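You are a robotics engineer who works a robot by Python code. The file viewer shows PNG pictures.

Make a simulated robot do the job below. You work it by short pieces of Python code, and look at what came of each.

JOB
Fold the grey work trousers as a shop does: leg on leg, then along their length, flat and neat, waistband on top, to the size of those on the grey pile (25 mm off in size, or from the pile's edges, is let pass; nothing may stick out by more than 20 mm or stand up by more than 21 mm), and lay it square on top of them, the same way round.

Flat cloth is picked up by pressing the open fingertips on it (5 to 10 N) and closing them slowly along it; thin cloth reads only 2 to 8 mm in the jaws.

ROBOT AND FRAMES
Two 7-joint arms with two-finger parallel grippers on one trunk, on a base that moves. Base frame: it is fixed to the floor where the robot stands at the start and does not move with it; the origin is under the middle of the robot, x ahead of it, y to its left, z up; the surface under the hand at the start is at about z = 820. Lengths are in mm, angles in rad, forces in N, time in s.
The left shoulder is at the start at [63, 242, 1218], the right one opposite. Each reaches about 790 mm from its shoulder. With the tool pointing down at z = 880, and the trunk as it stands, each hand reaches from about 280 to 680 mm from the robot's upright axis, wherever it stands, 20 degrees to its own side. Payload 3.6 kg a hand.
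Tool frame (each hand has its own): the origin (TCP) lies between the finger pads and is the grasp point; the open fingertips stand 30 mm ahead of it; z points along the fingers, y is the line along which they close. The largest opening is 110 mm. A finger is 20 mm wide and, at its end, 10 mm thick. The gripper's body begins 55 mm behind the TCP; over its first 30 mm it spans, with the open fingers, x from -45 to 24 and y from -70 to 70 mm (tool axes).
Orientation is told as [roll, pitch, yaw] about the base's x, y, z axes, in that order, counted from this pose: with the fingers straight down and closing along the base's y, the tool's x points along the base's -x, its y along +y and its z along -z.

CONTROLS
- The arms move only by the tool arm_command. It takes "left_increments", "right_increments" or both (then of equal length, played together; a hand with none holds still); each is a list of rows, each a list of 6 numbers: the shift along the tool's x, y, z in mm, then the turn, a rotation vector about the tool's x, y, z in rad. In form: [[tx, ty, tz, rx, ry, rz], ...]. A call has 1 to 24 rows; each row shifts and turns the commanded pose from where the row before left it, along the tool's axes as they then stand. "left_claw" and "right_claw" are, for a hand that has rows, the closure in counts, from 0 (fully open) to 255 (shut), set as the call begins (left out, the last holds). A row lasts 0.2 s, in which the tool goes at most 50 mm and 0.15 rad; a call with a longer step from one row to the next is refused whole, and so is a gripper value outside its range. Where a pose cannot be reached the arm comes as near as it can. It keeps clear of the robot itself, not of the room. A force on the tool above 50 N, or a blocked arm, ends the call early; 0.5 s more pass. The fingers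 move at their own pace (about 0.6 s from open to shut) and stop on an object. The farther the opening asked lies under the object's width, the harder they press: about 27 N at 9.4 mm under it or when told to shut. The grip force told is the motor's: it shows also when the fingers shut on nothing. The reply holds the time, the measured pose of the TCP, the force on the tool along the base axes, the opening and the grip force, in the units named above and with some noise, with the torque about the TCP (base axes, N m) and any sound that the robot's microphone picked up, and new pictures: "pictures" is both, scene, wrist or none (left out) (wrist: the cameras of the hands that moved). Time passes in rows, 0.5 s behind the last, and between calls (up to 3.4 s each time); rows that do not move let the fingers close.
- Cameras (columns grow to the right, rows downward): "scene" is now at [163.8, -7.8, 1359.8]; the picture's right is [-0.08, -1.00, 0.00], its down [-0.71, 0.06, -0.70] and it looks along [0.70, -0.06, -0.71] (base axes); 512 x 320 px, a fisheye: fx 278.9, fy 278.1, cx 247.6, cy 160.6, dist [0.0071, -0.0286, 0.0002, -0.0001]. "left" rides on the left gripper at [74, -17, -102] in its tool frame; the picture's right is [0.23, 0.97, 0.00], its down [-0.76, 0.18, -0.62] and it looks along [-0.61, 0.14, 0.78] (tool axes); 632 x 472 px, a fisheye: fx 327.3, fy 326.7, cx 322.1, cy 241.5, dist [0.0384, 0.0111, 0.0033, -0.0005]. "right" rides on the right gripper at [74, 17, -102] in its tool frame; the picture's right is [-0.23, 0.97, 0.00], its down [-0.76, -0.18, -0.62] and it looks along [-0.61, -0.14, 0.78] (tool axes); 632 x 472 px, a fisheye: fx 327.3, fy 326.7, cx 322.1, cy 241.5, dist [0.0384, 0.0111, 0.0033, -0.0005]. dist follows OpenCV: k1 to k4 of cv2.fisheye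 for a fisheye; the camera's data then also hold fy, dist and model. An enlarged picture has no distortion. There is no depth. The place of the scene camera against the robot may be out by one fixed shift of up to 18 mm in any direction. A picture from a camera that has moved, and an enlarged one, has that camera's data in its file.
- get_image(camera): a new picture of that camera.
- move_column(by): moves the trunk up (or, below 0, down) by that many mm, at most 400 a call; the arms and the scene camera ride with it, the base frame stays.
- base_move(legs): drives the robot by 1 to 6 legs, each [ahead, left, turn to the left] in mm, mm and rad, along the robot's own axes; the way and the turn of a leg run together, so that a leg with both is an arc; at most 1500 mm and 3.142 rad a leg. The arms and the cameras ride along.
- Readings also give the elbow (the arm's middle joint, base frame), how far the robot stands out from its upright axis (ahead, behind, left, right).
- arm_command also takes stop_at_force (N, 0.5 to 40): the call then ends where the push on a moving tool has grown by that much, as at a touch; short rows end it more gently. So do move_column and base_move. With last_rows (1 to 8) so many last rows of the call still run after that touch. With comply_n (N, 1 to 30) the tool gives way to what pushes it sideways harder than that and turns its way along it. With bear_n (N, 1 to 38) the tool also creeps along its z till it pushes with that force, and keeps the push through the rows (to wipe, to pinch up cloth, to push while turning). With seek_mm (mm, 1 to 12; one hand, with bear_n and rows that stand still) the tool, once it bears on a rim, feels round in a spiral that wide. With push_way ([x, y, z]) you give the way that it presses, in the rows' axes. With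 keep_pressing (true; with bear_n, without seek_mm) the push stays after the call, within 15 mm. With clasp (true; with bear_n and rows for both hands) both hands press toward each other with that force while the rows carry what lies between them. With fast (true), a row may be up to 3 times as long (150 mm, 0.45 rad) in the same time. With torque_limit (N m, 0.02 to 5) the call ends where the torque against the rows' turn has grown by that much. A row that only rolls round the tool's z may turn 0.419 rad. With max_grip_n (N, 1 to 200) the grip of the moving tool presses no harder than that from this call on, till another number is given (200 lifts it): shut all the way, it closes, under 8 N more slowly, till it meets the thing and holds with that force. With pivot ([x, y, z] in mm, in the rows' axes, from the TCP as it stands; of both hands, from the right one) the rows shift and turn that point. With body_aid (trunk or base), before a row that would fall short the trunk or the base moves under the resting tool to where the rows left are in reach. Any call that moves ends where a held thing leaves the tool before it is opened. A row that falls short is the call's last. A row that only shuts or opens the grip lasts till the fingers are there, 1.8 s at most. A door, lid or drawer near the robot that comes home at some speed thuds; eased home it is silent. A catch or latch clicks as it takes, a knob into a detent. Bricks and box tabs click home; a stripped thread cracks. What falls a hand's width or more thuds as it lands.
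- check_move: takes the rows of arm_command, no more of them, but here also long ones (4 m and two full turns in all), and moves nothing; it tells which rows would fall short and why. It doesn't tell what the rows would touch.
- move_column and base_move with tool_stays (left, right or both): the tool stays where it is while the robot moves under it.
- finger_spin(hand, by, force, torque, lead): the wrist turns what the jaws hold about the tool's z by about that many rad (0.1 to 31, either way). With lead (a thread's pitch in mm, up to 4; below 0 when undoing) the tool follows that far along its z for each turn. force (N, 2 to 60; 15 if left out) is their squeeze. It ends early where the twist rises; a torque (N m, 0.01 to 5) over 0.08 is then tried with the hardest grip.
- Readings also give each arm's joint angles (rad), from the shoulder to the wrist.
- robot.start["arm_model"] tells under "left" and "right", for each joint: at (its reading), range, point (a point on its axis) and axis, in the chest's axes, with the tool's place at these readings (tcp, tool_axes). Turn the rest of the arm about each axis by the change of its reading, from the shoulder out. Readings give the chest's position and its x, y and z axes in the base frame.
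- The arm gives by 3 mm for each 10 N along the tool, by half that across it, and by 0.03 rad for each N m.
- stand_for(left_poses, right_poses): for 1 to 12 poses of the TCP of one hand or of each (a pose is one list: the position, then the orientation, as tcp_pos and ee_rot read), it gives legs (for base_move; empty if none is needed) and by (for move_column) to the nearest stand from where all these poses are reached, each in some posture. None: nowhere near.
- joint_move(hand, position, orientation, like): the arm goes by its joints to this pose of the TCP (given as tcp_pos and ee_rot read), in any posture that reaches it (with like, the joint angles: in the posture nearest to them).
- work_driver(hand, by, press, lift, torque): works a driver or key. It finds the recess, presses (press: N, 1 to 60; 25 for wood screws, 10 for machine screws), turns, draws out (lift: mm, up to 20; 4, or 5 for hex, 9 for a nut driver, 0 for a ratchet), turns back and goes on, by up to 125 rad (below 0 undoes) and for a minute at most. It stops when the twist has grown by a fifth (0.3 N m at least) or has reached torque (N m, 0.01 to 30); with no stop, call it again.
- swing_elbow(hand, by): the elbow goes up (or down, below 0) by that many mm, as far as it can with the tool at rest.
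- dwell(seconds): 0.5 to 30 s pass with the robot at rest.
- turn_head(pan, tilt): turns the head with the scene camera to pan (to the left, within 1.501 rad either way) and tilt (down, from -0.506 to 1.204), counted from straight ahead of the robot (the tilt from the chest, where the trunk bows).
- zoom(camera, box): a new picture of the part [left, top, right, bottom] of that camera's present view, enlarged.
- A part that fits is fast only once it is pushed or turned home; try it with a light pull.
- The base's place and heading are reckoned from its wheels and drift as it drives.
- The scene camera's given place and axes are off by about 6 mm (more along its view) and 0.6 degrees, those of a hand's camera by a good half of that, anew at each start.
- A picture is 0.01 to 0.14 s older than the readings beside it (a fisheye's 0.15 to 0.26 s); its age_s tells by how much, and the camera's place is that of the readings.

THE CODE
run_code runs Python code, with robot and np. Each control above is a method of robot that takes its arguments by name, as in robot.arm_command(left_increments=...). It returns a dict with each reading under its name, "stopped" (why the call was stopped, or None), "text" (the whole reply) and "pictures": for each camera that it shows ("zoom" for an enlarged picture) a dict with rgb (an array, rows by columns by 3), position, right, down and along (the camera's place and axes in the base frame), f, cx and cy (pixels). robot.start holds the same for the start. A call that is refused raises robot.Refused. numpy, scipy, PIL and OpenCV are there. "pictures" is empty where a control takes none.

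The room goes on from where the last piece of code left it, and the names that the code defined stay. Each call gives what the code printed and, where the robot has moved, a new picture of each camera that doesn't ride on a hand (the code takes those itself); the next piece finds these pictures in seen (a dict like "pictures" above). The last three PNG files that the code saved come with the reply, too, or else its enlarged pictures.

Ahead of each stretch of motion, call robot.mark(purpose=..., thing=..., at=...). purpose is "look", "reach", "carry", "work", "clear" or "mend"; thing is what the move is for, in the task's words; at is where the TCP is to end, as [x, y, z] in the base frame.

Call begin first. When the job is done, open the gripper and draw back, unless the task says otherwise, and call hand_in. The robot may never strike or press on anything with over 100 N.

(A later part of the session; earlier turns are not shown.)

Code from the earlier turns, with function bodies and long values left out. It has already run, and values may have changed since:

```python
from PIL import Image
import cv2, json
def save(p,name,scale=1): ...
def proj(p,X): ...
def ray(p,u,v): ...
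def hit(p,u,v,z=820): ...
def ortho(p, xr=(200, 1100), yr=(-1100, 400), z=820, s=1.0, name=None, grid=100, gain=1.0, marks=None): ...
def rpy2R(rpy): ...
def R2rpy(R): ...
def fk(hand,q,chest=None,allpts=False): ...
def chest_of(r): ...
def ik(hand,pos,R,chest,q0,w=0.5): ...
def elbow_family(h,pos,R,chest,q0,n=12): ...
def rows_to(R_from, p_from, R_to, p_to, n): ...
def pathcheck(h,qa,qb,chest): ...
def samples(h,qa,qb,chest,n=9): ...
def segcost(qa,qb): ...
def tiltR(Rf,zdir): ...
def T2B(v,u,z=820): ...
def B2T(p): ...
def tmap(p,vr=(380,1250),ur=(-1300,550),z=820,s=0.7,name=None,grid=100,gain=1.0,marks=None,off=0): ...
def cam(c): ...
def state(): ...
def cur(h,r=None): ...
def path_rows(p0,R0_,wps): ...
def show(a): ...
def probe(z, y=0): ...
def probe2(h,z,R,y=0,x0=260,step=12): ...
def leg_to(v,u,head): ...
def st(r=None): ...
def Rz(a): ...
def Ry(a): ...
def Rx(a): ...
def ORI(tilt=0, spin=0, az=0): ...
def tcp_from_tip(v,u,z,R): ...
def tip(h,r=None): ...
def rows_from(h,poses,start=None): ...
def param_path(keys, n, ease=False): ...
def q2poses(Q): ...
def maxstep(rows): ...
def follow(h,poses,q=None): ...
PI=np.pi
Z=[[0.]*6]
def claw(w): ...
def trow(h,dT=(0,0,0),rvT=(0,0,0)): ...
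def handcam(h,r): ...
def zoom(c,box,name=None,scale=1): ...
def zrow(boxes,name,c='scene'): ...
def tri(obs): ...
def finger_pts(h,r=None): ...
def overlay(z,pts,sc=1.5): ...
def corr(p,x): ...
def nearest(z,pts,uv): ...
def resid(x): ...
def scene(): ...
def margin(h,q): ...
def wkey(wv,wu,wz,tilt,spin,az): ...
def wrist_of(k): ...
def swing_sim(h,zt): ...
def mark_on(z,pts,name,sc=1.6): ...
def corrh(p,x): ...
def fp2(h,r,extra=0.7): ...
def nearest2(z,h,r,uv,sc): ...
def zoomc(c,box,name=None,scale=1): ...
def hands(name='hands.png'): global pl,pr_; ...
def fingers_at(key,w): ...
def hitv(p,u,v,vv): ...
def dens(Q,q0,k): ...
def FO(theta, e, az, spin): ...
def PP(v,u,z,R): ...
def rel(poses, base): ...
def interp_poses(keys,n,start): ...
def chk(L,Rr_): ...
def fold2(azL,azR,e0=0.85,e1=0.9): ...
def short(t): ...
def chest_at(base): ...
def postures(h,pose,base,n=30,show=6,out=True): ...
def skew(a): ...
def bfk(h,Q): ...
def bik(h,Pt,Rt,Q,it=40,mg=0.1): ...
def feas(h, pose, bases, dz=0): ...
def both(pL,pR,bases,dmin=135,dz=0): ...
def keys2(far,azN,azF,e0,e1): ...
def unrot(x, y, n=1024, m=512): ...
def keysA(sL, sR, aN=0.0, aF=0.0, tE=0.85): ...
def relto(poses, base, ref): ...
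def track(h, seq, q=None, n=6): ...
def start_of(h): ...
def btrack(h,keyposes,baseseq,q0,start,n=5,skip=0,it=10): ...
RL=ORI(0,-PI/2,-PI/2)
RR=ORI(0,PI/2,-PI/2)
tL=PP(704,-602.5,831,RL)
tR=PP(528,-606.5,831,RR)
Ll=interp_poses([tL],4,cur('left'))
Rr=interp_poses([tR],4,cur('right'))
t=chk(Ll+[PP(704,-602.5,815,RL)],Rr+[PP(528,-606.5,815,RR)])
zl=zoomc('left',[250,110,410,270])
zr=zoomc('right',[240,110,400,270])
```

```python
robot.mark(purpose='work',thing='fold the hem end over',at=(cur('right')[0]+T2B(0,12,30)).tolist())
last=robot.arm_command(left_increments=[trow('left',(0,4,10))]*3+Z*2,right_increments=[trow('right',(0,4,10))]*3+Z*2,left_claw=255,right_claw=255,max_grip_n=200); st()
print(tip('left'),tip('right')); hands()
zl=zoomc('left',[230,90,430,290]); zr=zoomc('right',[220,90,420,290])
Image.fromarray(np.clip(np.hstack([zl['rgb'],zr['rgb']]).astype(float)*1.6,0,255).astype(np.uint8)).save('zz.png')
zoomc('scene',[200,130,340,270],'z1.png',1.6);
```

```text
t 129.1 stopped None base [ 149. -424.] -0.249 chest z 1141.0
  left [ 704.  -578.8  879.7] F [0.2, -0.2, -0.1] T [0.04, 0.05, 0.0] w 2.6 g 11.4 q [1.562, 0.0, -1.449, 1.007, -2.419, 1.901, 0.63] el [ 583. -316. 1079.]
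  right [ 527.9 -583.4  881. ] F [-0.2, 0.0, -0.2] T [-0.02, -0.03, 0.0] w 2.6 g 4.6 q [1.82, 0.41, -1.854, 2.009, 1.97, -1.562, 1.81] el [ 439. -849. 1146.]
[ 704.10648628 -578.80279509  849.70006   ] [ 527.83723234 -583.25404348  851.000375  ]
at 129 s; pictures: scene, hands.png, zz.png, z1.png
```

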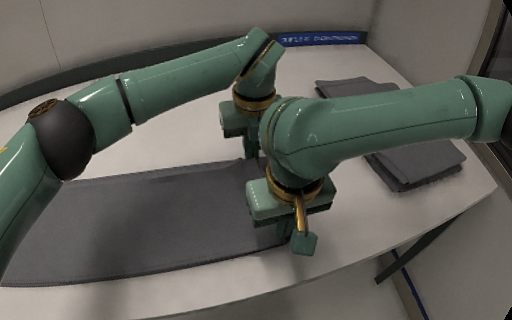

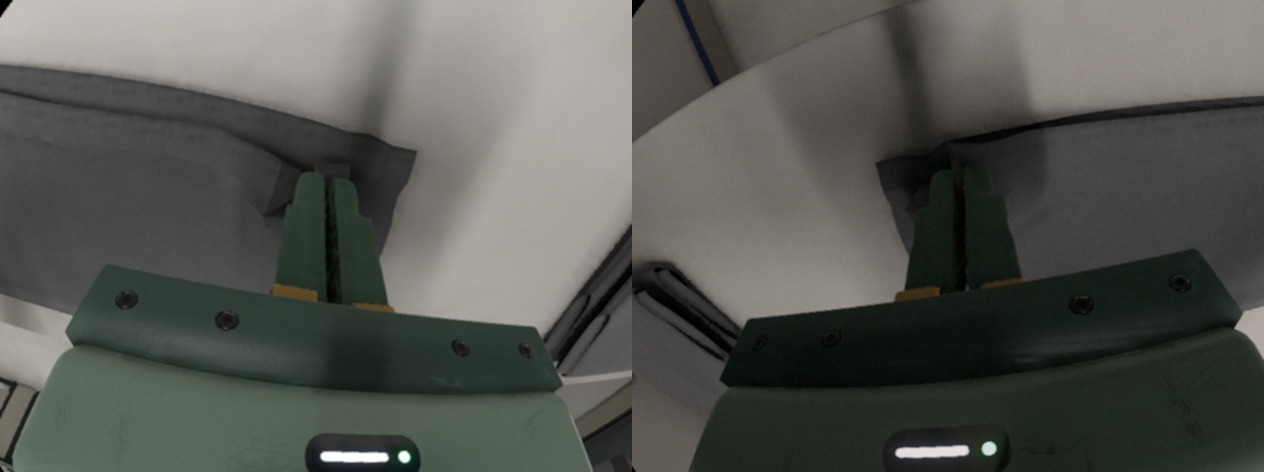

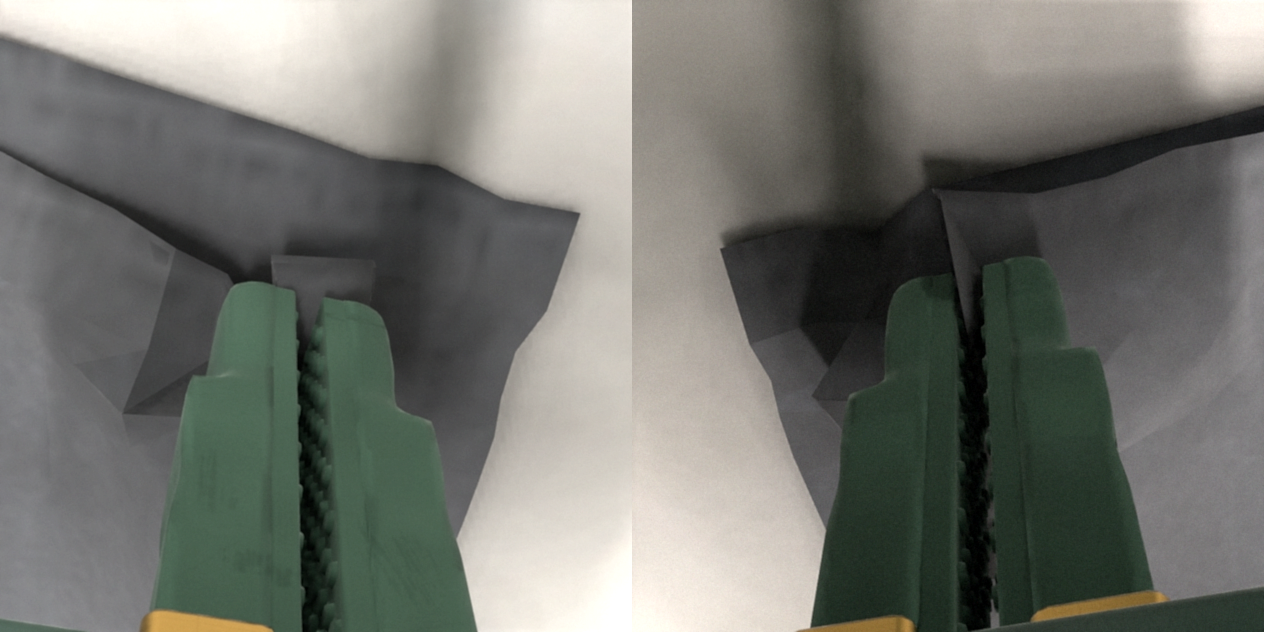

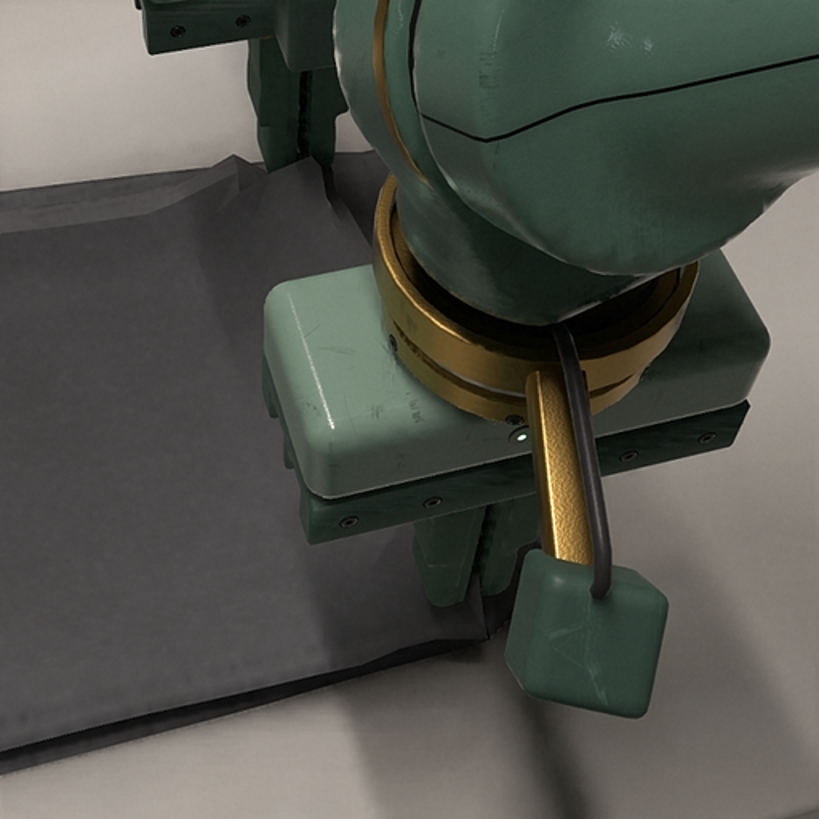

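```python
a=tmap(zl,(650,760),(-660,-530),z=822,s=5,name='a.png',grid=20,gain=1.8)
b=tmap(zr,(480,590),(-660,-530),z=822,s=5,name='b.png',grid=20,gain=1.8)
Image.fromarray(np.hstack([np.array(Image.open('a.png')),np.array(Image.open('b.png'))])).save('ab.png')
import os; os.remove('a.png'); os.remove('b.png')
print(B2T(zl['position']),B2T(zr['position']))
```

```text
[ 778.19006407 -561.02357333  979.60394907] [ 455.15310101 -570.50635674  981.33272983]
at 129 s; pictures: ab.png
```

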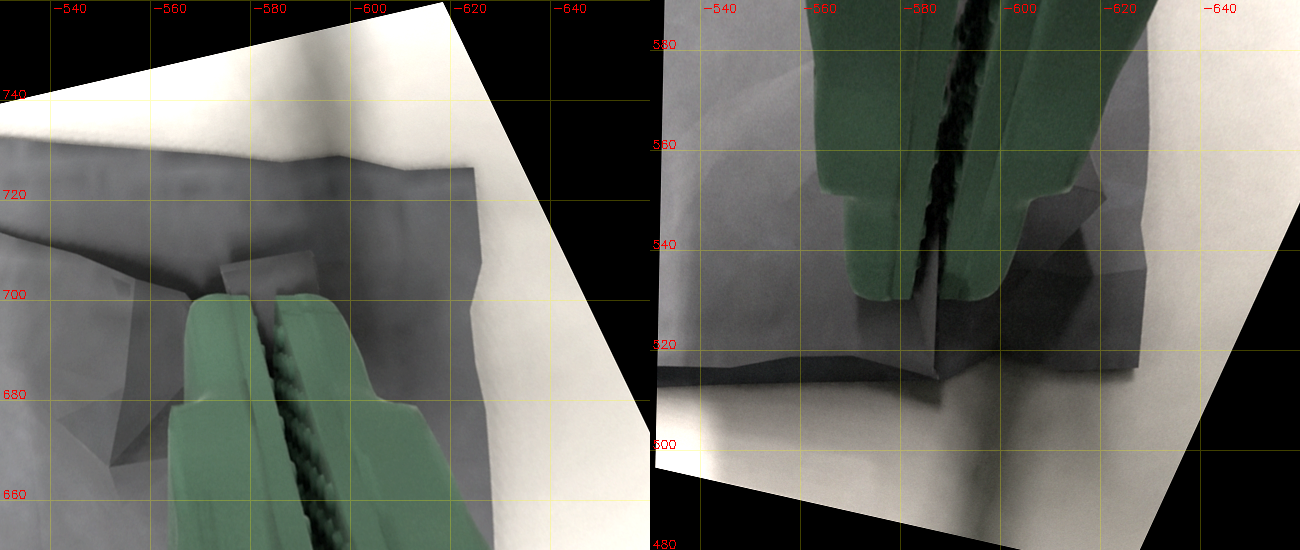

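```python
def pairA(u,z,t,vL=704,vR=527,du=4):
    return PP(vL,u+du,z,ORI(t,-PI/2,-PI/2)),PP(vR,u,z,ORI(t,PI/2,-PI/2))
b0=(149,-424,-0.249)
for ride,hd in [(400,-0.249),(430,-0.249)]:
  for tE in (0.85,0.7,0.6):
    P2=(149,-424+ride,hd)
    a=pairA(-538,923,0.2); e=pairA(-80,838,tE); e2=pairA(-20,860,tE)
    print(ride,tE,short(chk([a[0]]+rel([e[0],e2[0]],P2),[a[1]]+rel([e[1],e2[1]],P2)))[:300])
```

```text
400 0.85 right hand would fall short: row 2, 3 (row 2: joint 2, 6 at its end (1 is at the shoulder); short by 12.0 mm and 0.07 rad
400 0.7 right hand would fall short: row 3 (row 3: joint 2, 6 at its end (1 is at the shoulder); short by 49.0 mm and 0.0 rad
400 0.6 right hand would fall short: row 3 (row 3: joint 2, 6 at its end (1 is at the shoulder); short by 24.0 mm and 0.0 rad
430 0.85 right hand would fall short: row 3 (row 3: joint 2, 6 at its end (1 is at the shoulder); short by 55.0 mm and 0.0 rad
430 0.7 right hand would fall short: row 3 (row 3: joint 2, 6 at its end (1 is at the shoulder); short by 17.0 mm and 0.0 rad
430 0.6 every row is in reach
at 129 s; pictures: scene
```

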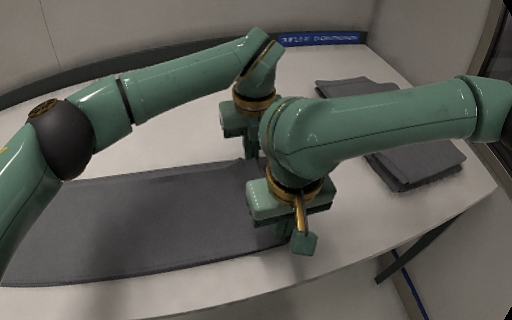

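```python
a=pairA(-548,910,0.2)
Ll=interp_poses([a[0]],4,cur('left')); Rr=interp_poses([a[1]],4,cur('right'))
t=chk(Ll,Rr); print(t[:100])
robot.mark(purpose='work',thing='fold the hem end of the upper leg over',at=pairA(-80,838,0.6)[1][0].tolist())
last=robot.arm_command(left_increments=rows_from('left',Ll),right_increments=rows_from('right',Rr)); st()
if last['stopped'] is None and last['left_width']>1.5 and last['right_width']>1.5:
    last=robot.base_move(legs=[leg_to(149,-424+420,-0.249)]); st()
print(tip('left'),tip('right')); hands(); p=scene(); tmap(p,(400,900),(-750,450),s=1.0,name='m.png',gain=1.3);
```

```text
every row is in reach
t 130.4 stopped None base [ 149. -424.] -0.249 chest z 1141.1
  left [ 703.6 -539.   940. ] F [0.3, -0.2, -0.1] T [0.05, 0.07, -0.01] w 2.6 g 11.8 q [1.564, 0.267, -1.3, 1.374, -2.353, 1.878, 0.71] el [ 601. -232. 1084.]
  right [ 527.  -541.1  939.3] F [-0.1, 0.4, -0.3] T [-0.06, -0.02, 0.01] w 2.6 g 4.3 q [2.047, 0.141, -1.88, 1.913, 2.26, -1.719, 1.983] el [ 465. -771. 1217.]
t 133.6 stopped None base [154.  -2.] -0.247 chest z 1141.1
  left [ 704.4 -117.3  939.8] F [0.0, 0.1, 0.0] T [-0.01, 0.02, 0.0] w 2.6 g 11.6 q [1.564, 0.265, -1.3, 1.37, -2.351, 1.878, 0.709] el [ 602.  188. 1084.]
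  right [ 527.6 -120.   939. ] F [-0.1, 0.2, -0.4] T [-0.03, -0.04, 0.01] w 2.6 g 4.2 q [2.047, 0.143, -1.88, 1.913, 2.258, -1.717, 1.981] el [ 466. -351. 1217.]
[ 704.35330464 -123.29907293  910.40403624] [ 527.55455768 -125.93638593  909.59205729]
at 134 s; pictures: scene, hands.png, m.png
```

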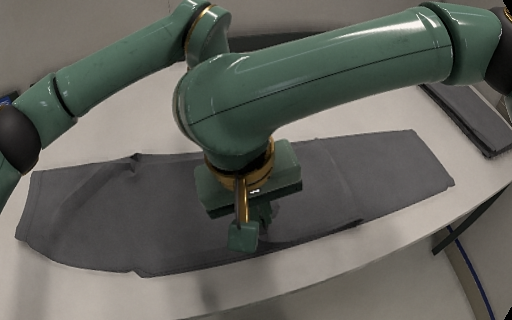

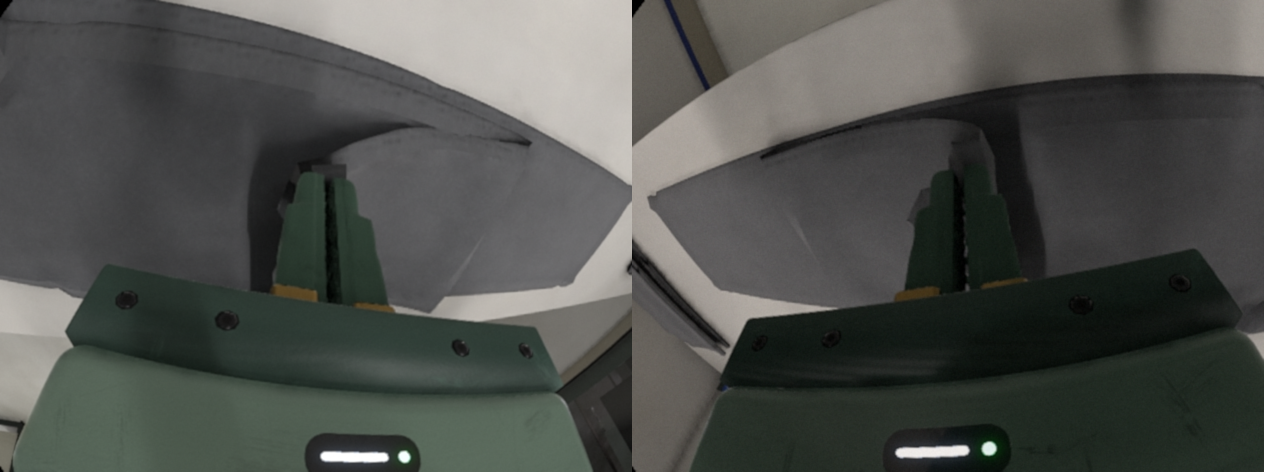

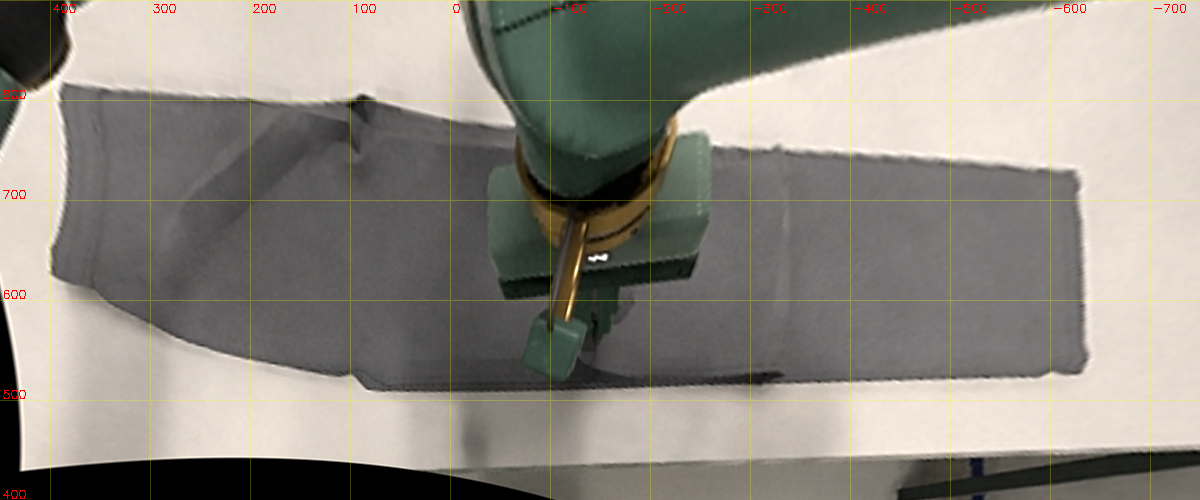

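```python
zs=zoomc('scene',[320,180,400,260]); zr=zoomc('right',[90,100,210,220]); zl=zoomc('left',[470,90,590,210])
def panel(zs_,name,gain=1.6,size=600):
    Image.fromarray(np.hstack([cv2.resize(np.clip(z['rgb'].astype(float)*gain,0,255).astype(np.uint8),(size,size),interpolation=cv2.INTER_CUBIC) for z in zs_])).save(name)
def px(z,x,y,size=600): s=z['rgb'].shape[1]/size; return (z,x*s,y*s)
panel([zs,zr,zl],'zz.png',size=600)
zw=zoomc('scene',[0,150,110,260]); zc=zoomc('scene',[100,120,180,200]); panel([zw,zc],'zw.png',size=700)
```

```text
at 134 s; pictures: zz.png, zw.png
```

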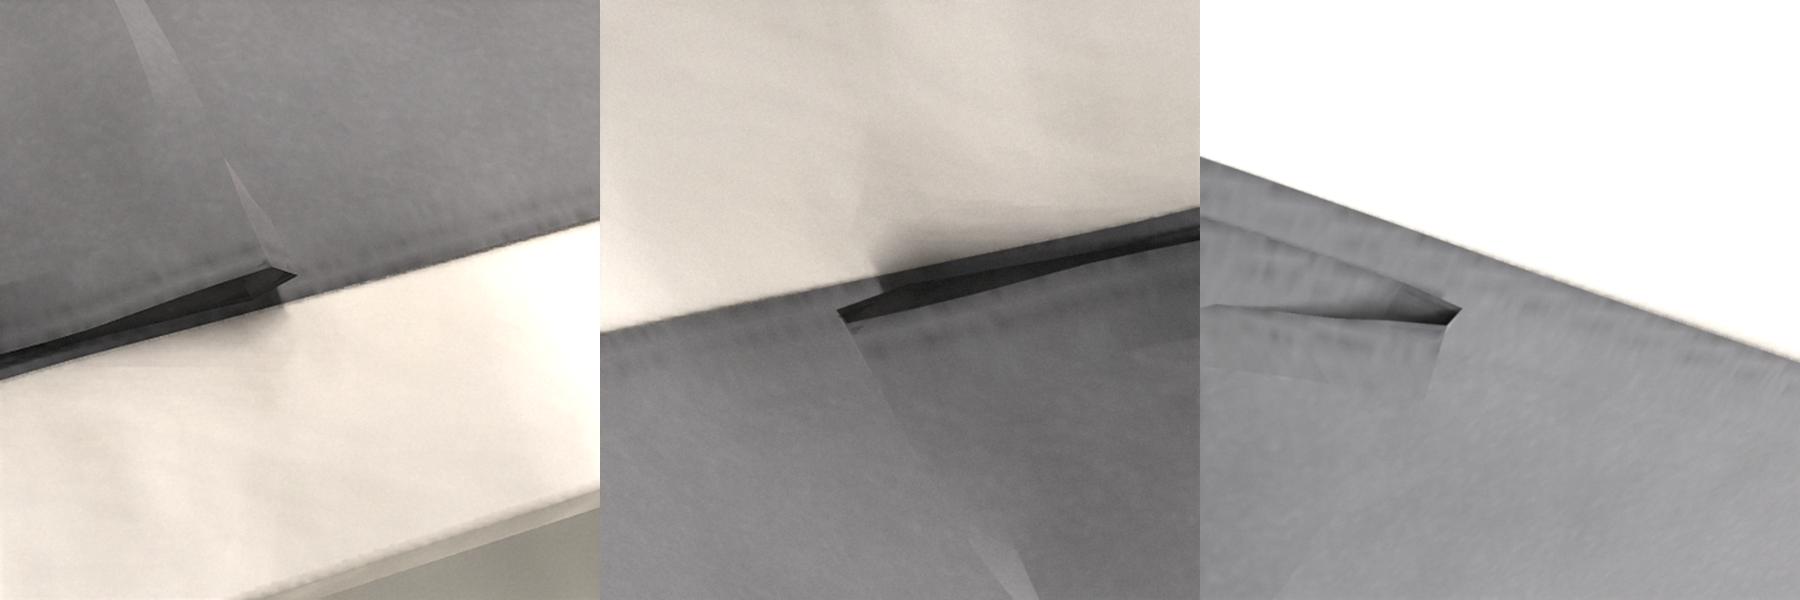

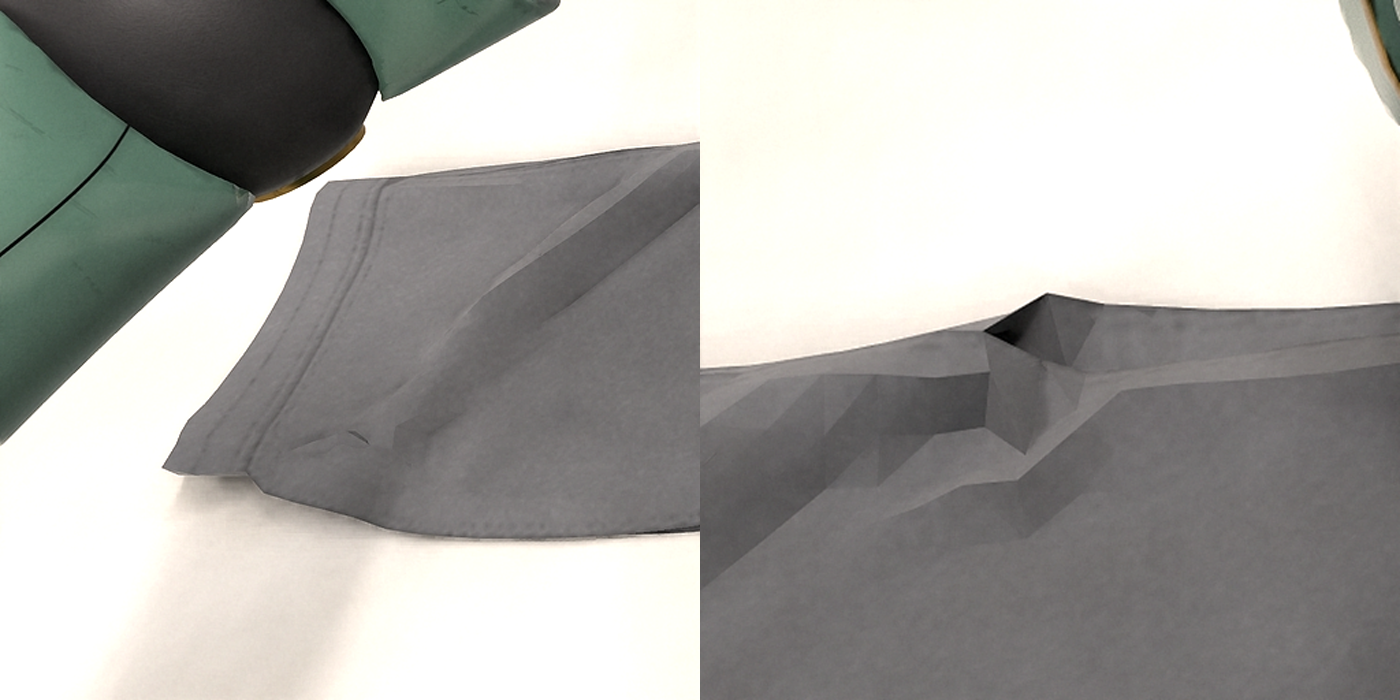

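```python
print('B near',tri([px(zs,297,275),px(zr,837-600,311)]),tri([px(zs,272,266),px(zr,846-600,323)]))
print('B far',[B2T(hit(*px(zl,1461-1200,309),z)).round() for z in (826,830,834)])
for nm,xy in [('waist far',(328,183)),('waist near',(163,468))]: print(nm,[B2T(hit(*px(zw,*xy,700),z)).round() for z in (825,835,845)])
p=scene(); print('hem',B2T(hit(p,455,184,822)).round(),B2T(hit(p,415,130,822)).round())
```

```text
B near (array([ 516.7, -329.4,  828. ]), array([2.2, 2.2])) (array([ 516.7, -316.9,  838.7]), array([2.4, 2.4]))
B far [array([ 737., -331.,  826.]), array([ 738., -327.,  830.]), array([ 738., -322.,  834.])]
waist far [array([808., 380., 825.]), array([797., 370., 835.]), array([787., 361., 845.])]
waist near [array([620., 392., 825.]), array([614., 382., 835.]), array([608., 372., 845.])]
hem [ 526. -630.  822.] [ 721. -631.  822.]
at 134 s; pictures: none, as the robot has not moved
```

```python
m=pairA(-100,878,0.4,vL=704,vR=527); e=pairA(-79,837,0.62,vL=704,vR=526); e2=pairA(-45,842,0.5); e3=pairA(-40,900,0.2)
Ll=interp_poses([m[0],e[0]],6,cur('left')); Rr=interp_poses([m[1],e[1]],6,cur('right'))
t=chk(Ll+[e2[0],e3[0]],Rr+[e2[1],e3[1]]); print(short(t)[:300])
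if 'every row' in t:
    robot.mark(purpose='work',thing='fold the hem end of the upper leg over',at=e[1][0].tolist())
    last=robot.arm_command(left_increments=rows_from('left',Ll)+Z*2,right_increments=rows_from('right',Rr)+Z*2); st()
    print(tip('left'),tip('right')); hands()
    zl=zoomc('left',[230,90,430,290]); zr=zoomc('right',[220,90,420,290]); panel([zl,zr],'zz.png')
```

```text
every row is in reach
t 135.6 stopped None base [154.  -2.] -0.247 chest z 1141.0
  left [704.3 -57.3 861.8] F [0.2, -0.4, 0.6] T [0.01, 0.04, -0.02] w 2.6 g 11.5 q [1.112, 0.572, -1.012, 1.628, -2.222, 1.408, 0.667] el [551. 296. 982.]
  right [525.6 -62.2 861.8] F [0.1, 0.5, -0.5] T [-0.14, -0.01, 0.03] w 2.6 g 4.9 q [1.887, -0.354, -2.077, 1.489, 2.403, -2.033, 2.208] el [ 483. -202. 1159.]
[704.40586537 -74.67272443 837.36627632] [525.64154076 -79.62122932 837.34888195]
at 136 s; pictures: scene, hands.png, zz.png
```

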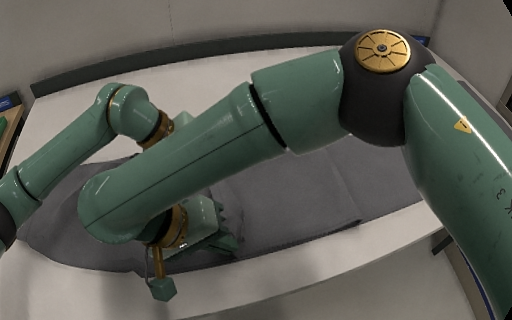

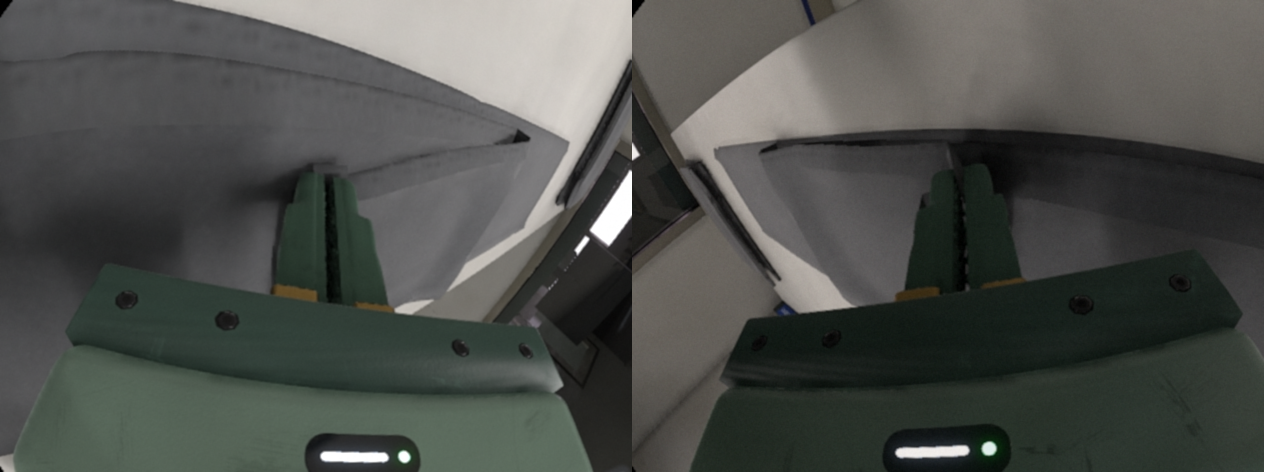

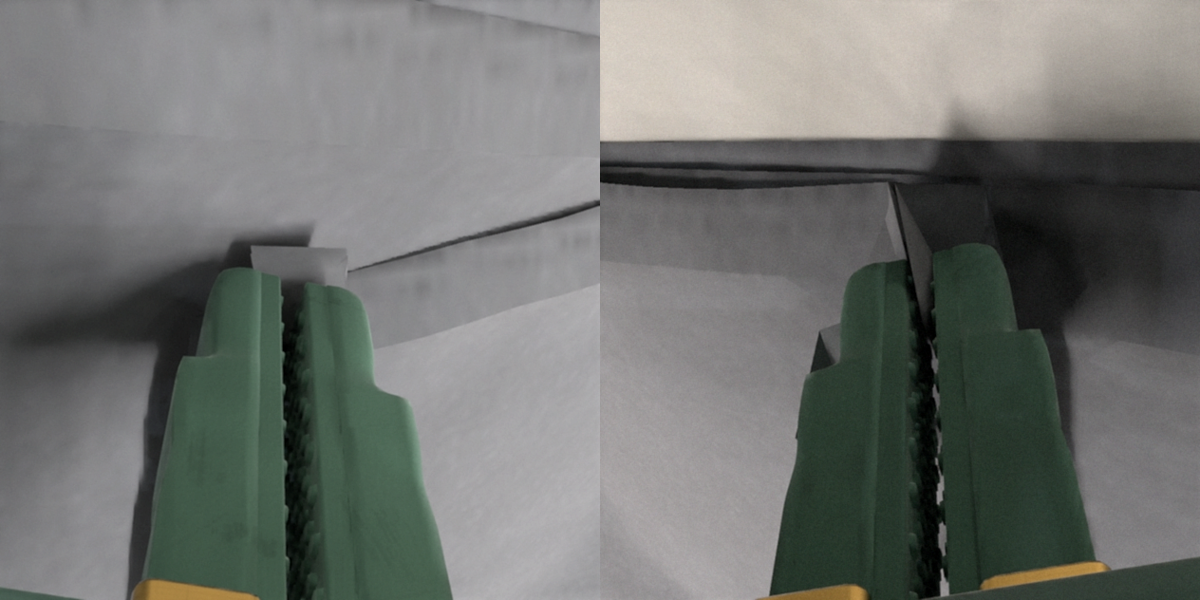

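```python
e2=pairA(-48,842,0.52); e3=pairA(-55,885,0.25); hv=pairA(-182,900,0.0)
Ll=[cur('left')]*2+interp_poses([e2[0]],2,cur('left'))+interp_poses([e3[0],hv[0]],6,e2[0]); Rr=[cur('right')]*2+interp_poses([e2[1]],2,cur('right'))+interp_poses([e3[1],hv[1]],6,e2[1])
t=chk(Ll,Rr); print(short(t)[:300])
if 'every row' in t:
    robot.mark(purpose='clear',thing='hem of the upper leg',at=hv[1][0].tolist())
    last=robot.arm_command(left_increments=rows_from('left',Ll),right_increments=rows_from('right',Rr),left_claw=claw(15),right_claw=claw(15)); st()
    print(tip('left'),tip('right')); hands(); p=scene(); tmap(p,(400,900),(-750,450),s=1.0,name='m.png',gain=1.3,z=826);
```

```text
every row is in reach
t 138.4 stopped None base [154.  -2.] -0.247 chest z 1140.2
  left [ 703.5 -177.6  929.7] F [0.3, 0.3, 0.1] T [-0.03, 0.03, -0.01] w 14.9 g 0.0 q [1.674, -0.068, -1.454, 0.932, -2.367, 1.97, 0.592] el [ 580.   84. 1112.]
  right [ 528.2 -180.8  930.1] F [-0.2, 0.1, -0.1] T [-0.01, -0.04, -0.01] w 14.9 g 0.2 q [1.763, 0.503, -1.623, 2.056, 2.128, -1.845, 1.887] el [ 424. -451. 1135.]
[ 703.56539349 -177.6787681   899.70012   ] [ 528.09457126 -180.83738053  900.10006   ]
at 138 s; pictures: scene, hands.png, m.png
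```

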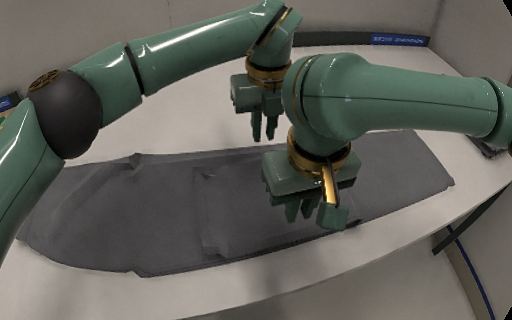

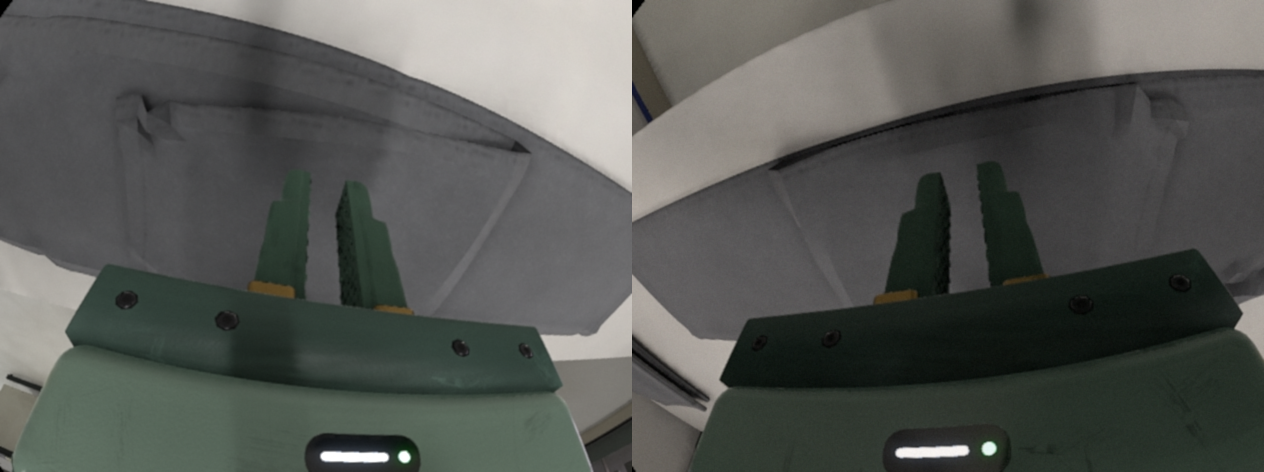

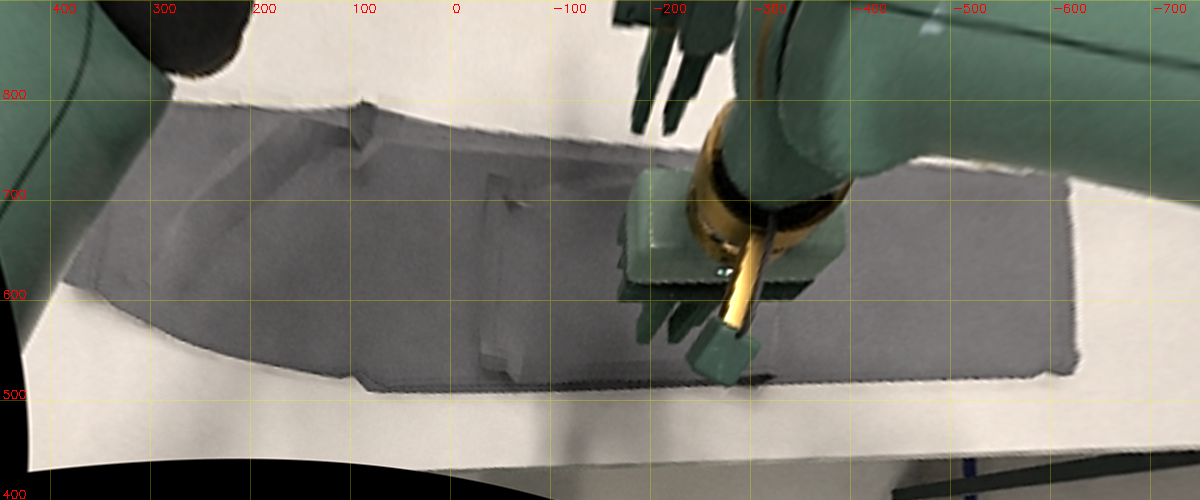

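```python
zl=zoomc('left',[90,60,210,180]); zr=zoomc('right',[460,60,580,180]); zs=zoomc('scene',[160,150,280,270]); panel([zl,zr,zs],'zz.png')
robot.mark(purpose='reach',thing='hem corners of the lower leg',at=T2B(530,-604,930).tolist())
last=robot.base_move(legs=[leg_to(156,-424,-0.247)]); st(); print(tip('left'),tip('right')); hands()
zl=zoomc('left',[230,50,400,220]); zr=zoomc('right',[260,50,430,220])
def twomap(zl,vl,zr,vr,ur,z,name,s=5,gain=1.6):
    tmap(zl,vl,ur,z=z,s=s,name='/tmp/a.png',grid=20,gain=gain); tmap(zr,vr,ur,z=z,s=s,name='/tmp/b.png',grid=20,gain=gain)
    Image.fromarray(np.hstack([np.array(Image.open('/tmp/a.png')),np.array(Image.open('/tmp/b.png'))])).save(name)
twomap(zl,(650,770),zr,(480,600),(-680,-540),822,'ab.png')
```

```text
t 141.1 stopped None base [ 154. -429.] -0.239 chest z 1140.3
  left [ 707.  -601.9  929.8] F [0.4, 0.2, 0.0] T [-0.02, 0.04, 0.0] w 14.9 g 0.0 q [1.672, -0.066, -1.454, 0.934, -2.367, 1.969, 0.593] el [ 582. -340. 1112.]
  right [ 531.  -606.6  930.1] F [-0.1, 0.2, 0.0] T [-0.02, -0.02, 0.0] w 14.9 g 0.2 q [1.763, 0.504, -1.623, 2.058, 2.129, -1.847, 1.888] el [ 430. -878. 1135.]
[ 707.09847957 -601.94169528  899.800375  ] [ 530.94908211 -606.65048746  900.10012   ]
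at 141 s; pictures: scene, a.png, b.png, ab.png
```

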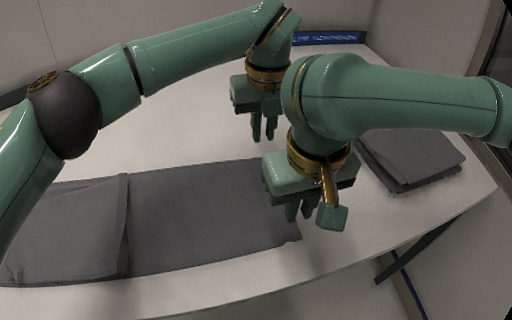

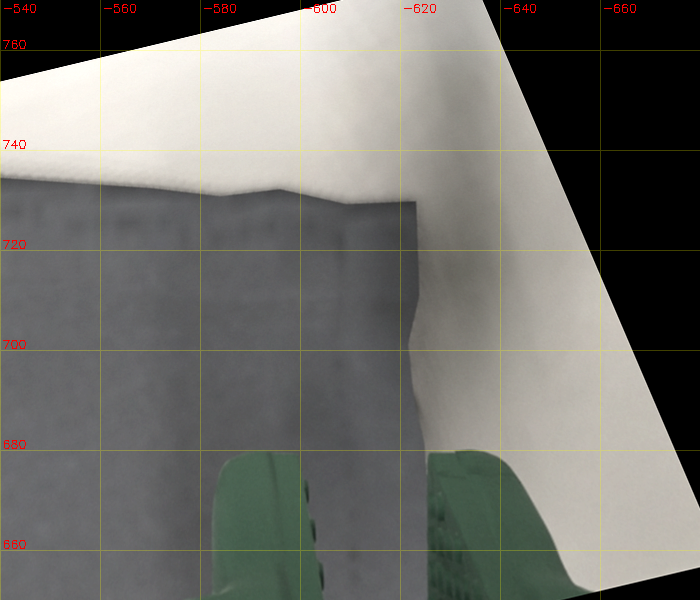

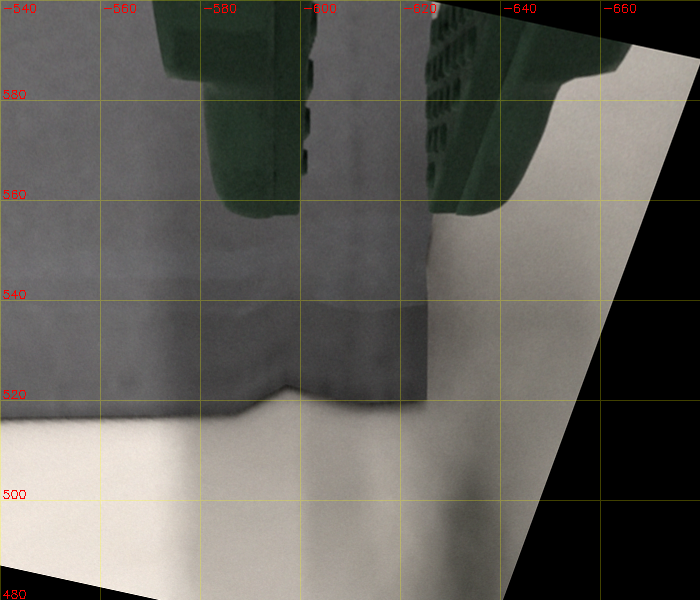

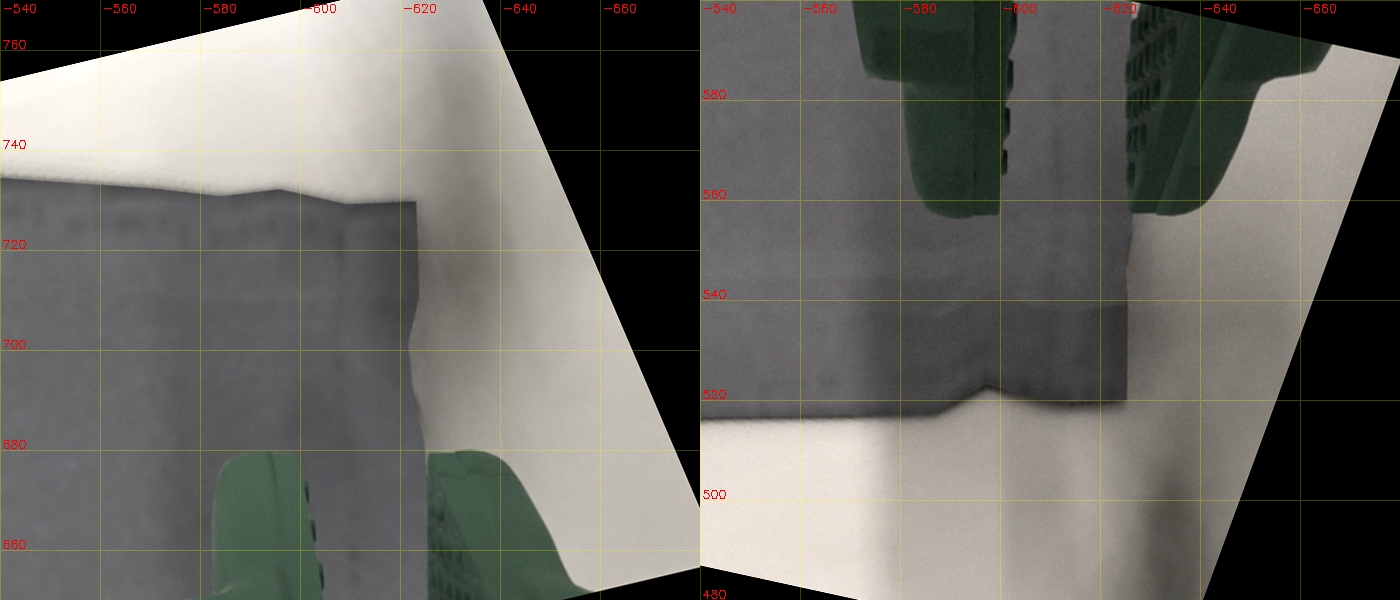

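```python
tL=PP(712,-596,828,RL); tR=PP(533,-598,828,RR)
Ll=interp_poses([tL],4,cur('left')); Rr=interp_poses([tR],4,cur('right'))
t=chk(Ll+[PP(712,-596,814,RL)],Rr+[PP(533,-598,814,RR)]); print(t[:200])
if 'every row' in t:
    robot.mark(purpose='reach',thing='hem corners of the lower leg',at=tR[0].tolist())
    last=robot.arm_command(left_increments=rows_from('left',Ll),right_increments=rows_from('right',Rr),left_claw=claw(34),right_claw=claw(34))
    last=robot.arm_command(left_increments=Z*4,right_increments=Z*4,bear_n=7); st()
    if min(last['left_force'][2],last['right_force'][2])>4:
        robot.mark(purpose='work',thing='pinch up the hem corners of the lower leg',at=(cur('right')[0]+T2B(0,12,0)).tolist())
        last=robot.arm_command(left_increments=[trow('left',(0,3,0))]*4+Z*2,right_increments=[trow('right',(0,3,0))]*4+Z*2,left_claw=255,right_claw=255,bear_n=7,max_grip_n=7.5); st()
    print(tip('left'),tip('right')); hands()
    zl=zoomc('left',[250,110,410,270]); zr=zoomc('right',[240,110,400,270]); panel([zl,zr],'zz.png')
```

```text
every row is in reach
t 143.3 stopped None base [ 154. -429.] -0.239 chest z 1140.6
  left [ 711.8 -595.9  851.3] F [1.5, -0.2, 7.2] T [-0.05, 0.05, 0.01] w 33.7 g 0.5 q [1.531, -0.079, -1.477, 0.859, -2.389, 1.81, 0.607] el [ 575. -342. 1068.]
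  right [ 532.9 -598.3  851.3] F [-0.2, -1.3, 8.9] T [-0.11, -0.04, 0.0] w 33.7 g 0.1 q [1.578, 0.469, -1.684, 1.995, 1.873, -1.752, 1.848] el [ 430. -868. 1080.]
t 145.9 stopped None base [ 154. -429.] -0.239 chest z 1140.4
  left [ 711.4 -584.4  851.3] F [-0.6, -0.6, 7.3] T [-0.03, 0.04, -0.01] w 6.3 g 9.7 q [1.529, -0.028, -1.48, 0.934, -2.389, 1.819, 0.625] el [ 581. -326. 1067.]
  right [ 533.  -586.1  851.7] F [0.2, 0.6, 7.9] T [-0.02, -0.01, 0.0] w 2.0 g 27.0 q [1.583, 0.431, -1.691, 1.981, 1.876, -1.751, 1.874] el [ 438. -858. 1080.]
[ 711.47476485 -584.47219476  821.300375  ] [ 533.18991442 -585.96399849  821.70074999]
at 146 s; pictures: scene, hands.png, zz.png
```

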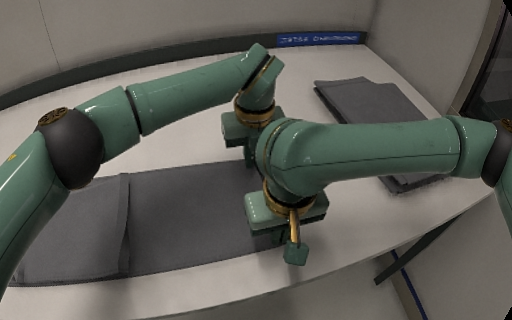

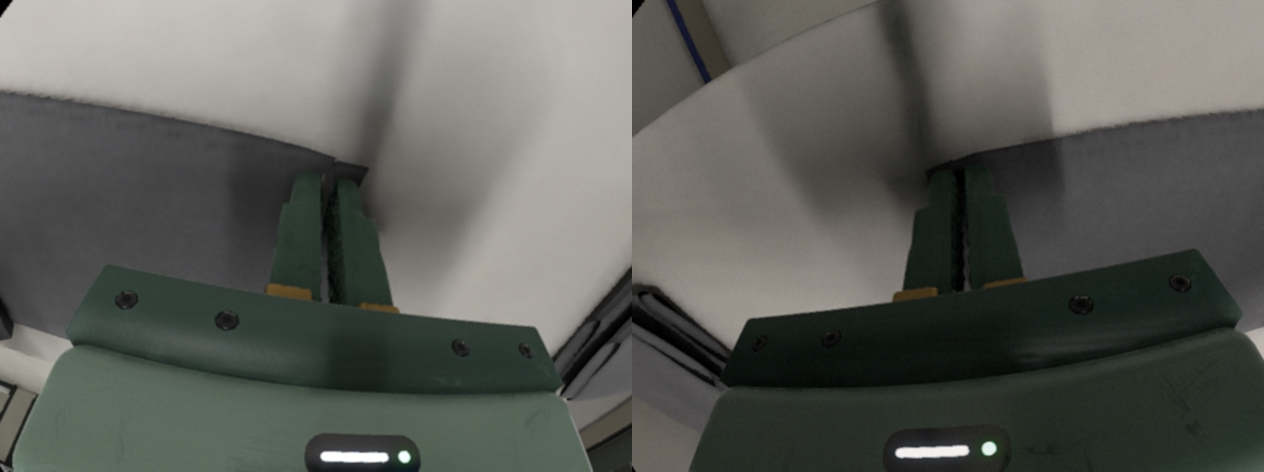

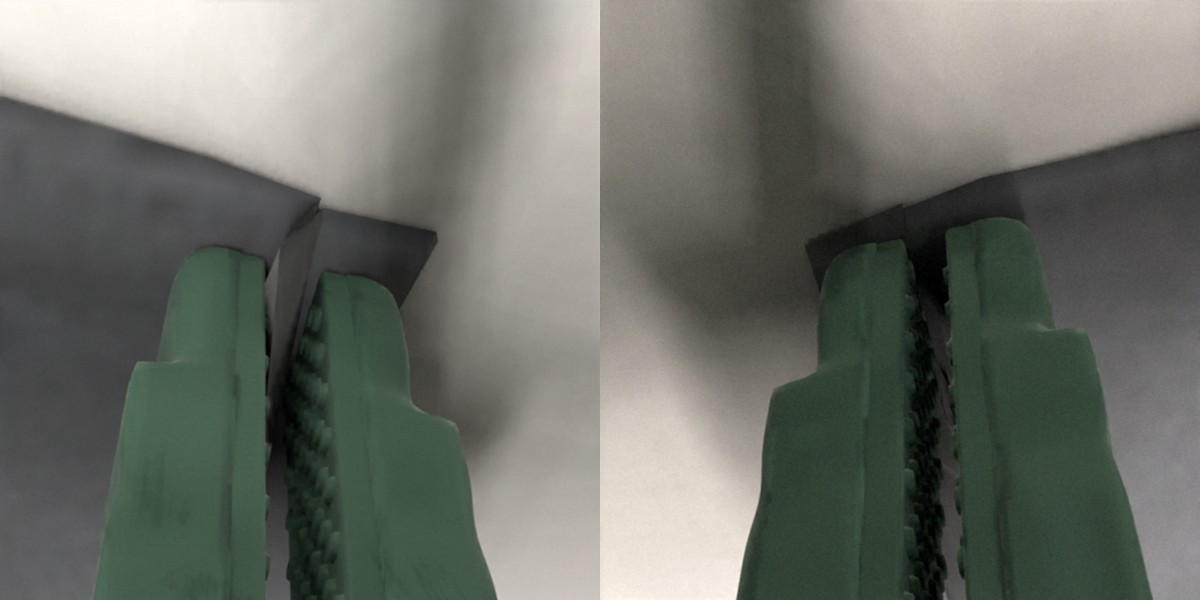

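```python
a=pairA(-543,908,0.2,vL=712,vR=533,du=2)
Ll=interp_poses([a[0]],5,cur('left')); Rr=interp_poses([a[1]],5,cur('right'))
robot.mark(purpose='work',thing='fold the hem end of the lower leg over',at=pairA(-80,842,0.6)[1][0].tolist())
last=robot.arm_command(left_increments=rows_from('left',Ll)+Z,right_increments=rows_from('right',Rr)+Z,left_claw=255,right_claw=255,max_grip_n=200); st()
print(tip('left'),tip('right')); hands()
zl=zoomc('left',[230,90,430,290]); zr=zoomc('right',[220,90,420,290]); panel([zl,zr],'zz.png')
```

```text
t 147.6 stopped None base [ 154. -429.] -0.239 chest z 1141.3
  left [ 711.8 -535.   934.7] F [-0.2, 0.1, 0.1] T [0.04, 0.0, -0.01] w 4.3 g 27.5 q [1.58, 0.284, -1.339, 1.365, -2.309, 1.843, 0.71] el [ 604. -232. 1088.]
  right [ 533.2 -536.4  934.4] F [-0.2, 0.2, -0.2] T [-0.03, -0.05, 0.0] w 2.0 g 26.7 q [1.89, 0.145, -1.747, 1.88, 2.255, -1.932, 2.103] el [ 478. -778. 1172.]
[ 711.74235731 -540.75601142  905.26283051] [ 533.09253871 -542.39418716  905.010349  ]
at 148 s; pictures: scene, hands.png, zz.png
```

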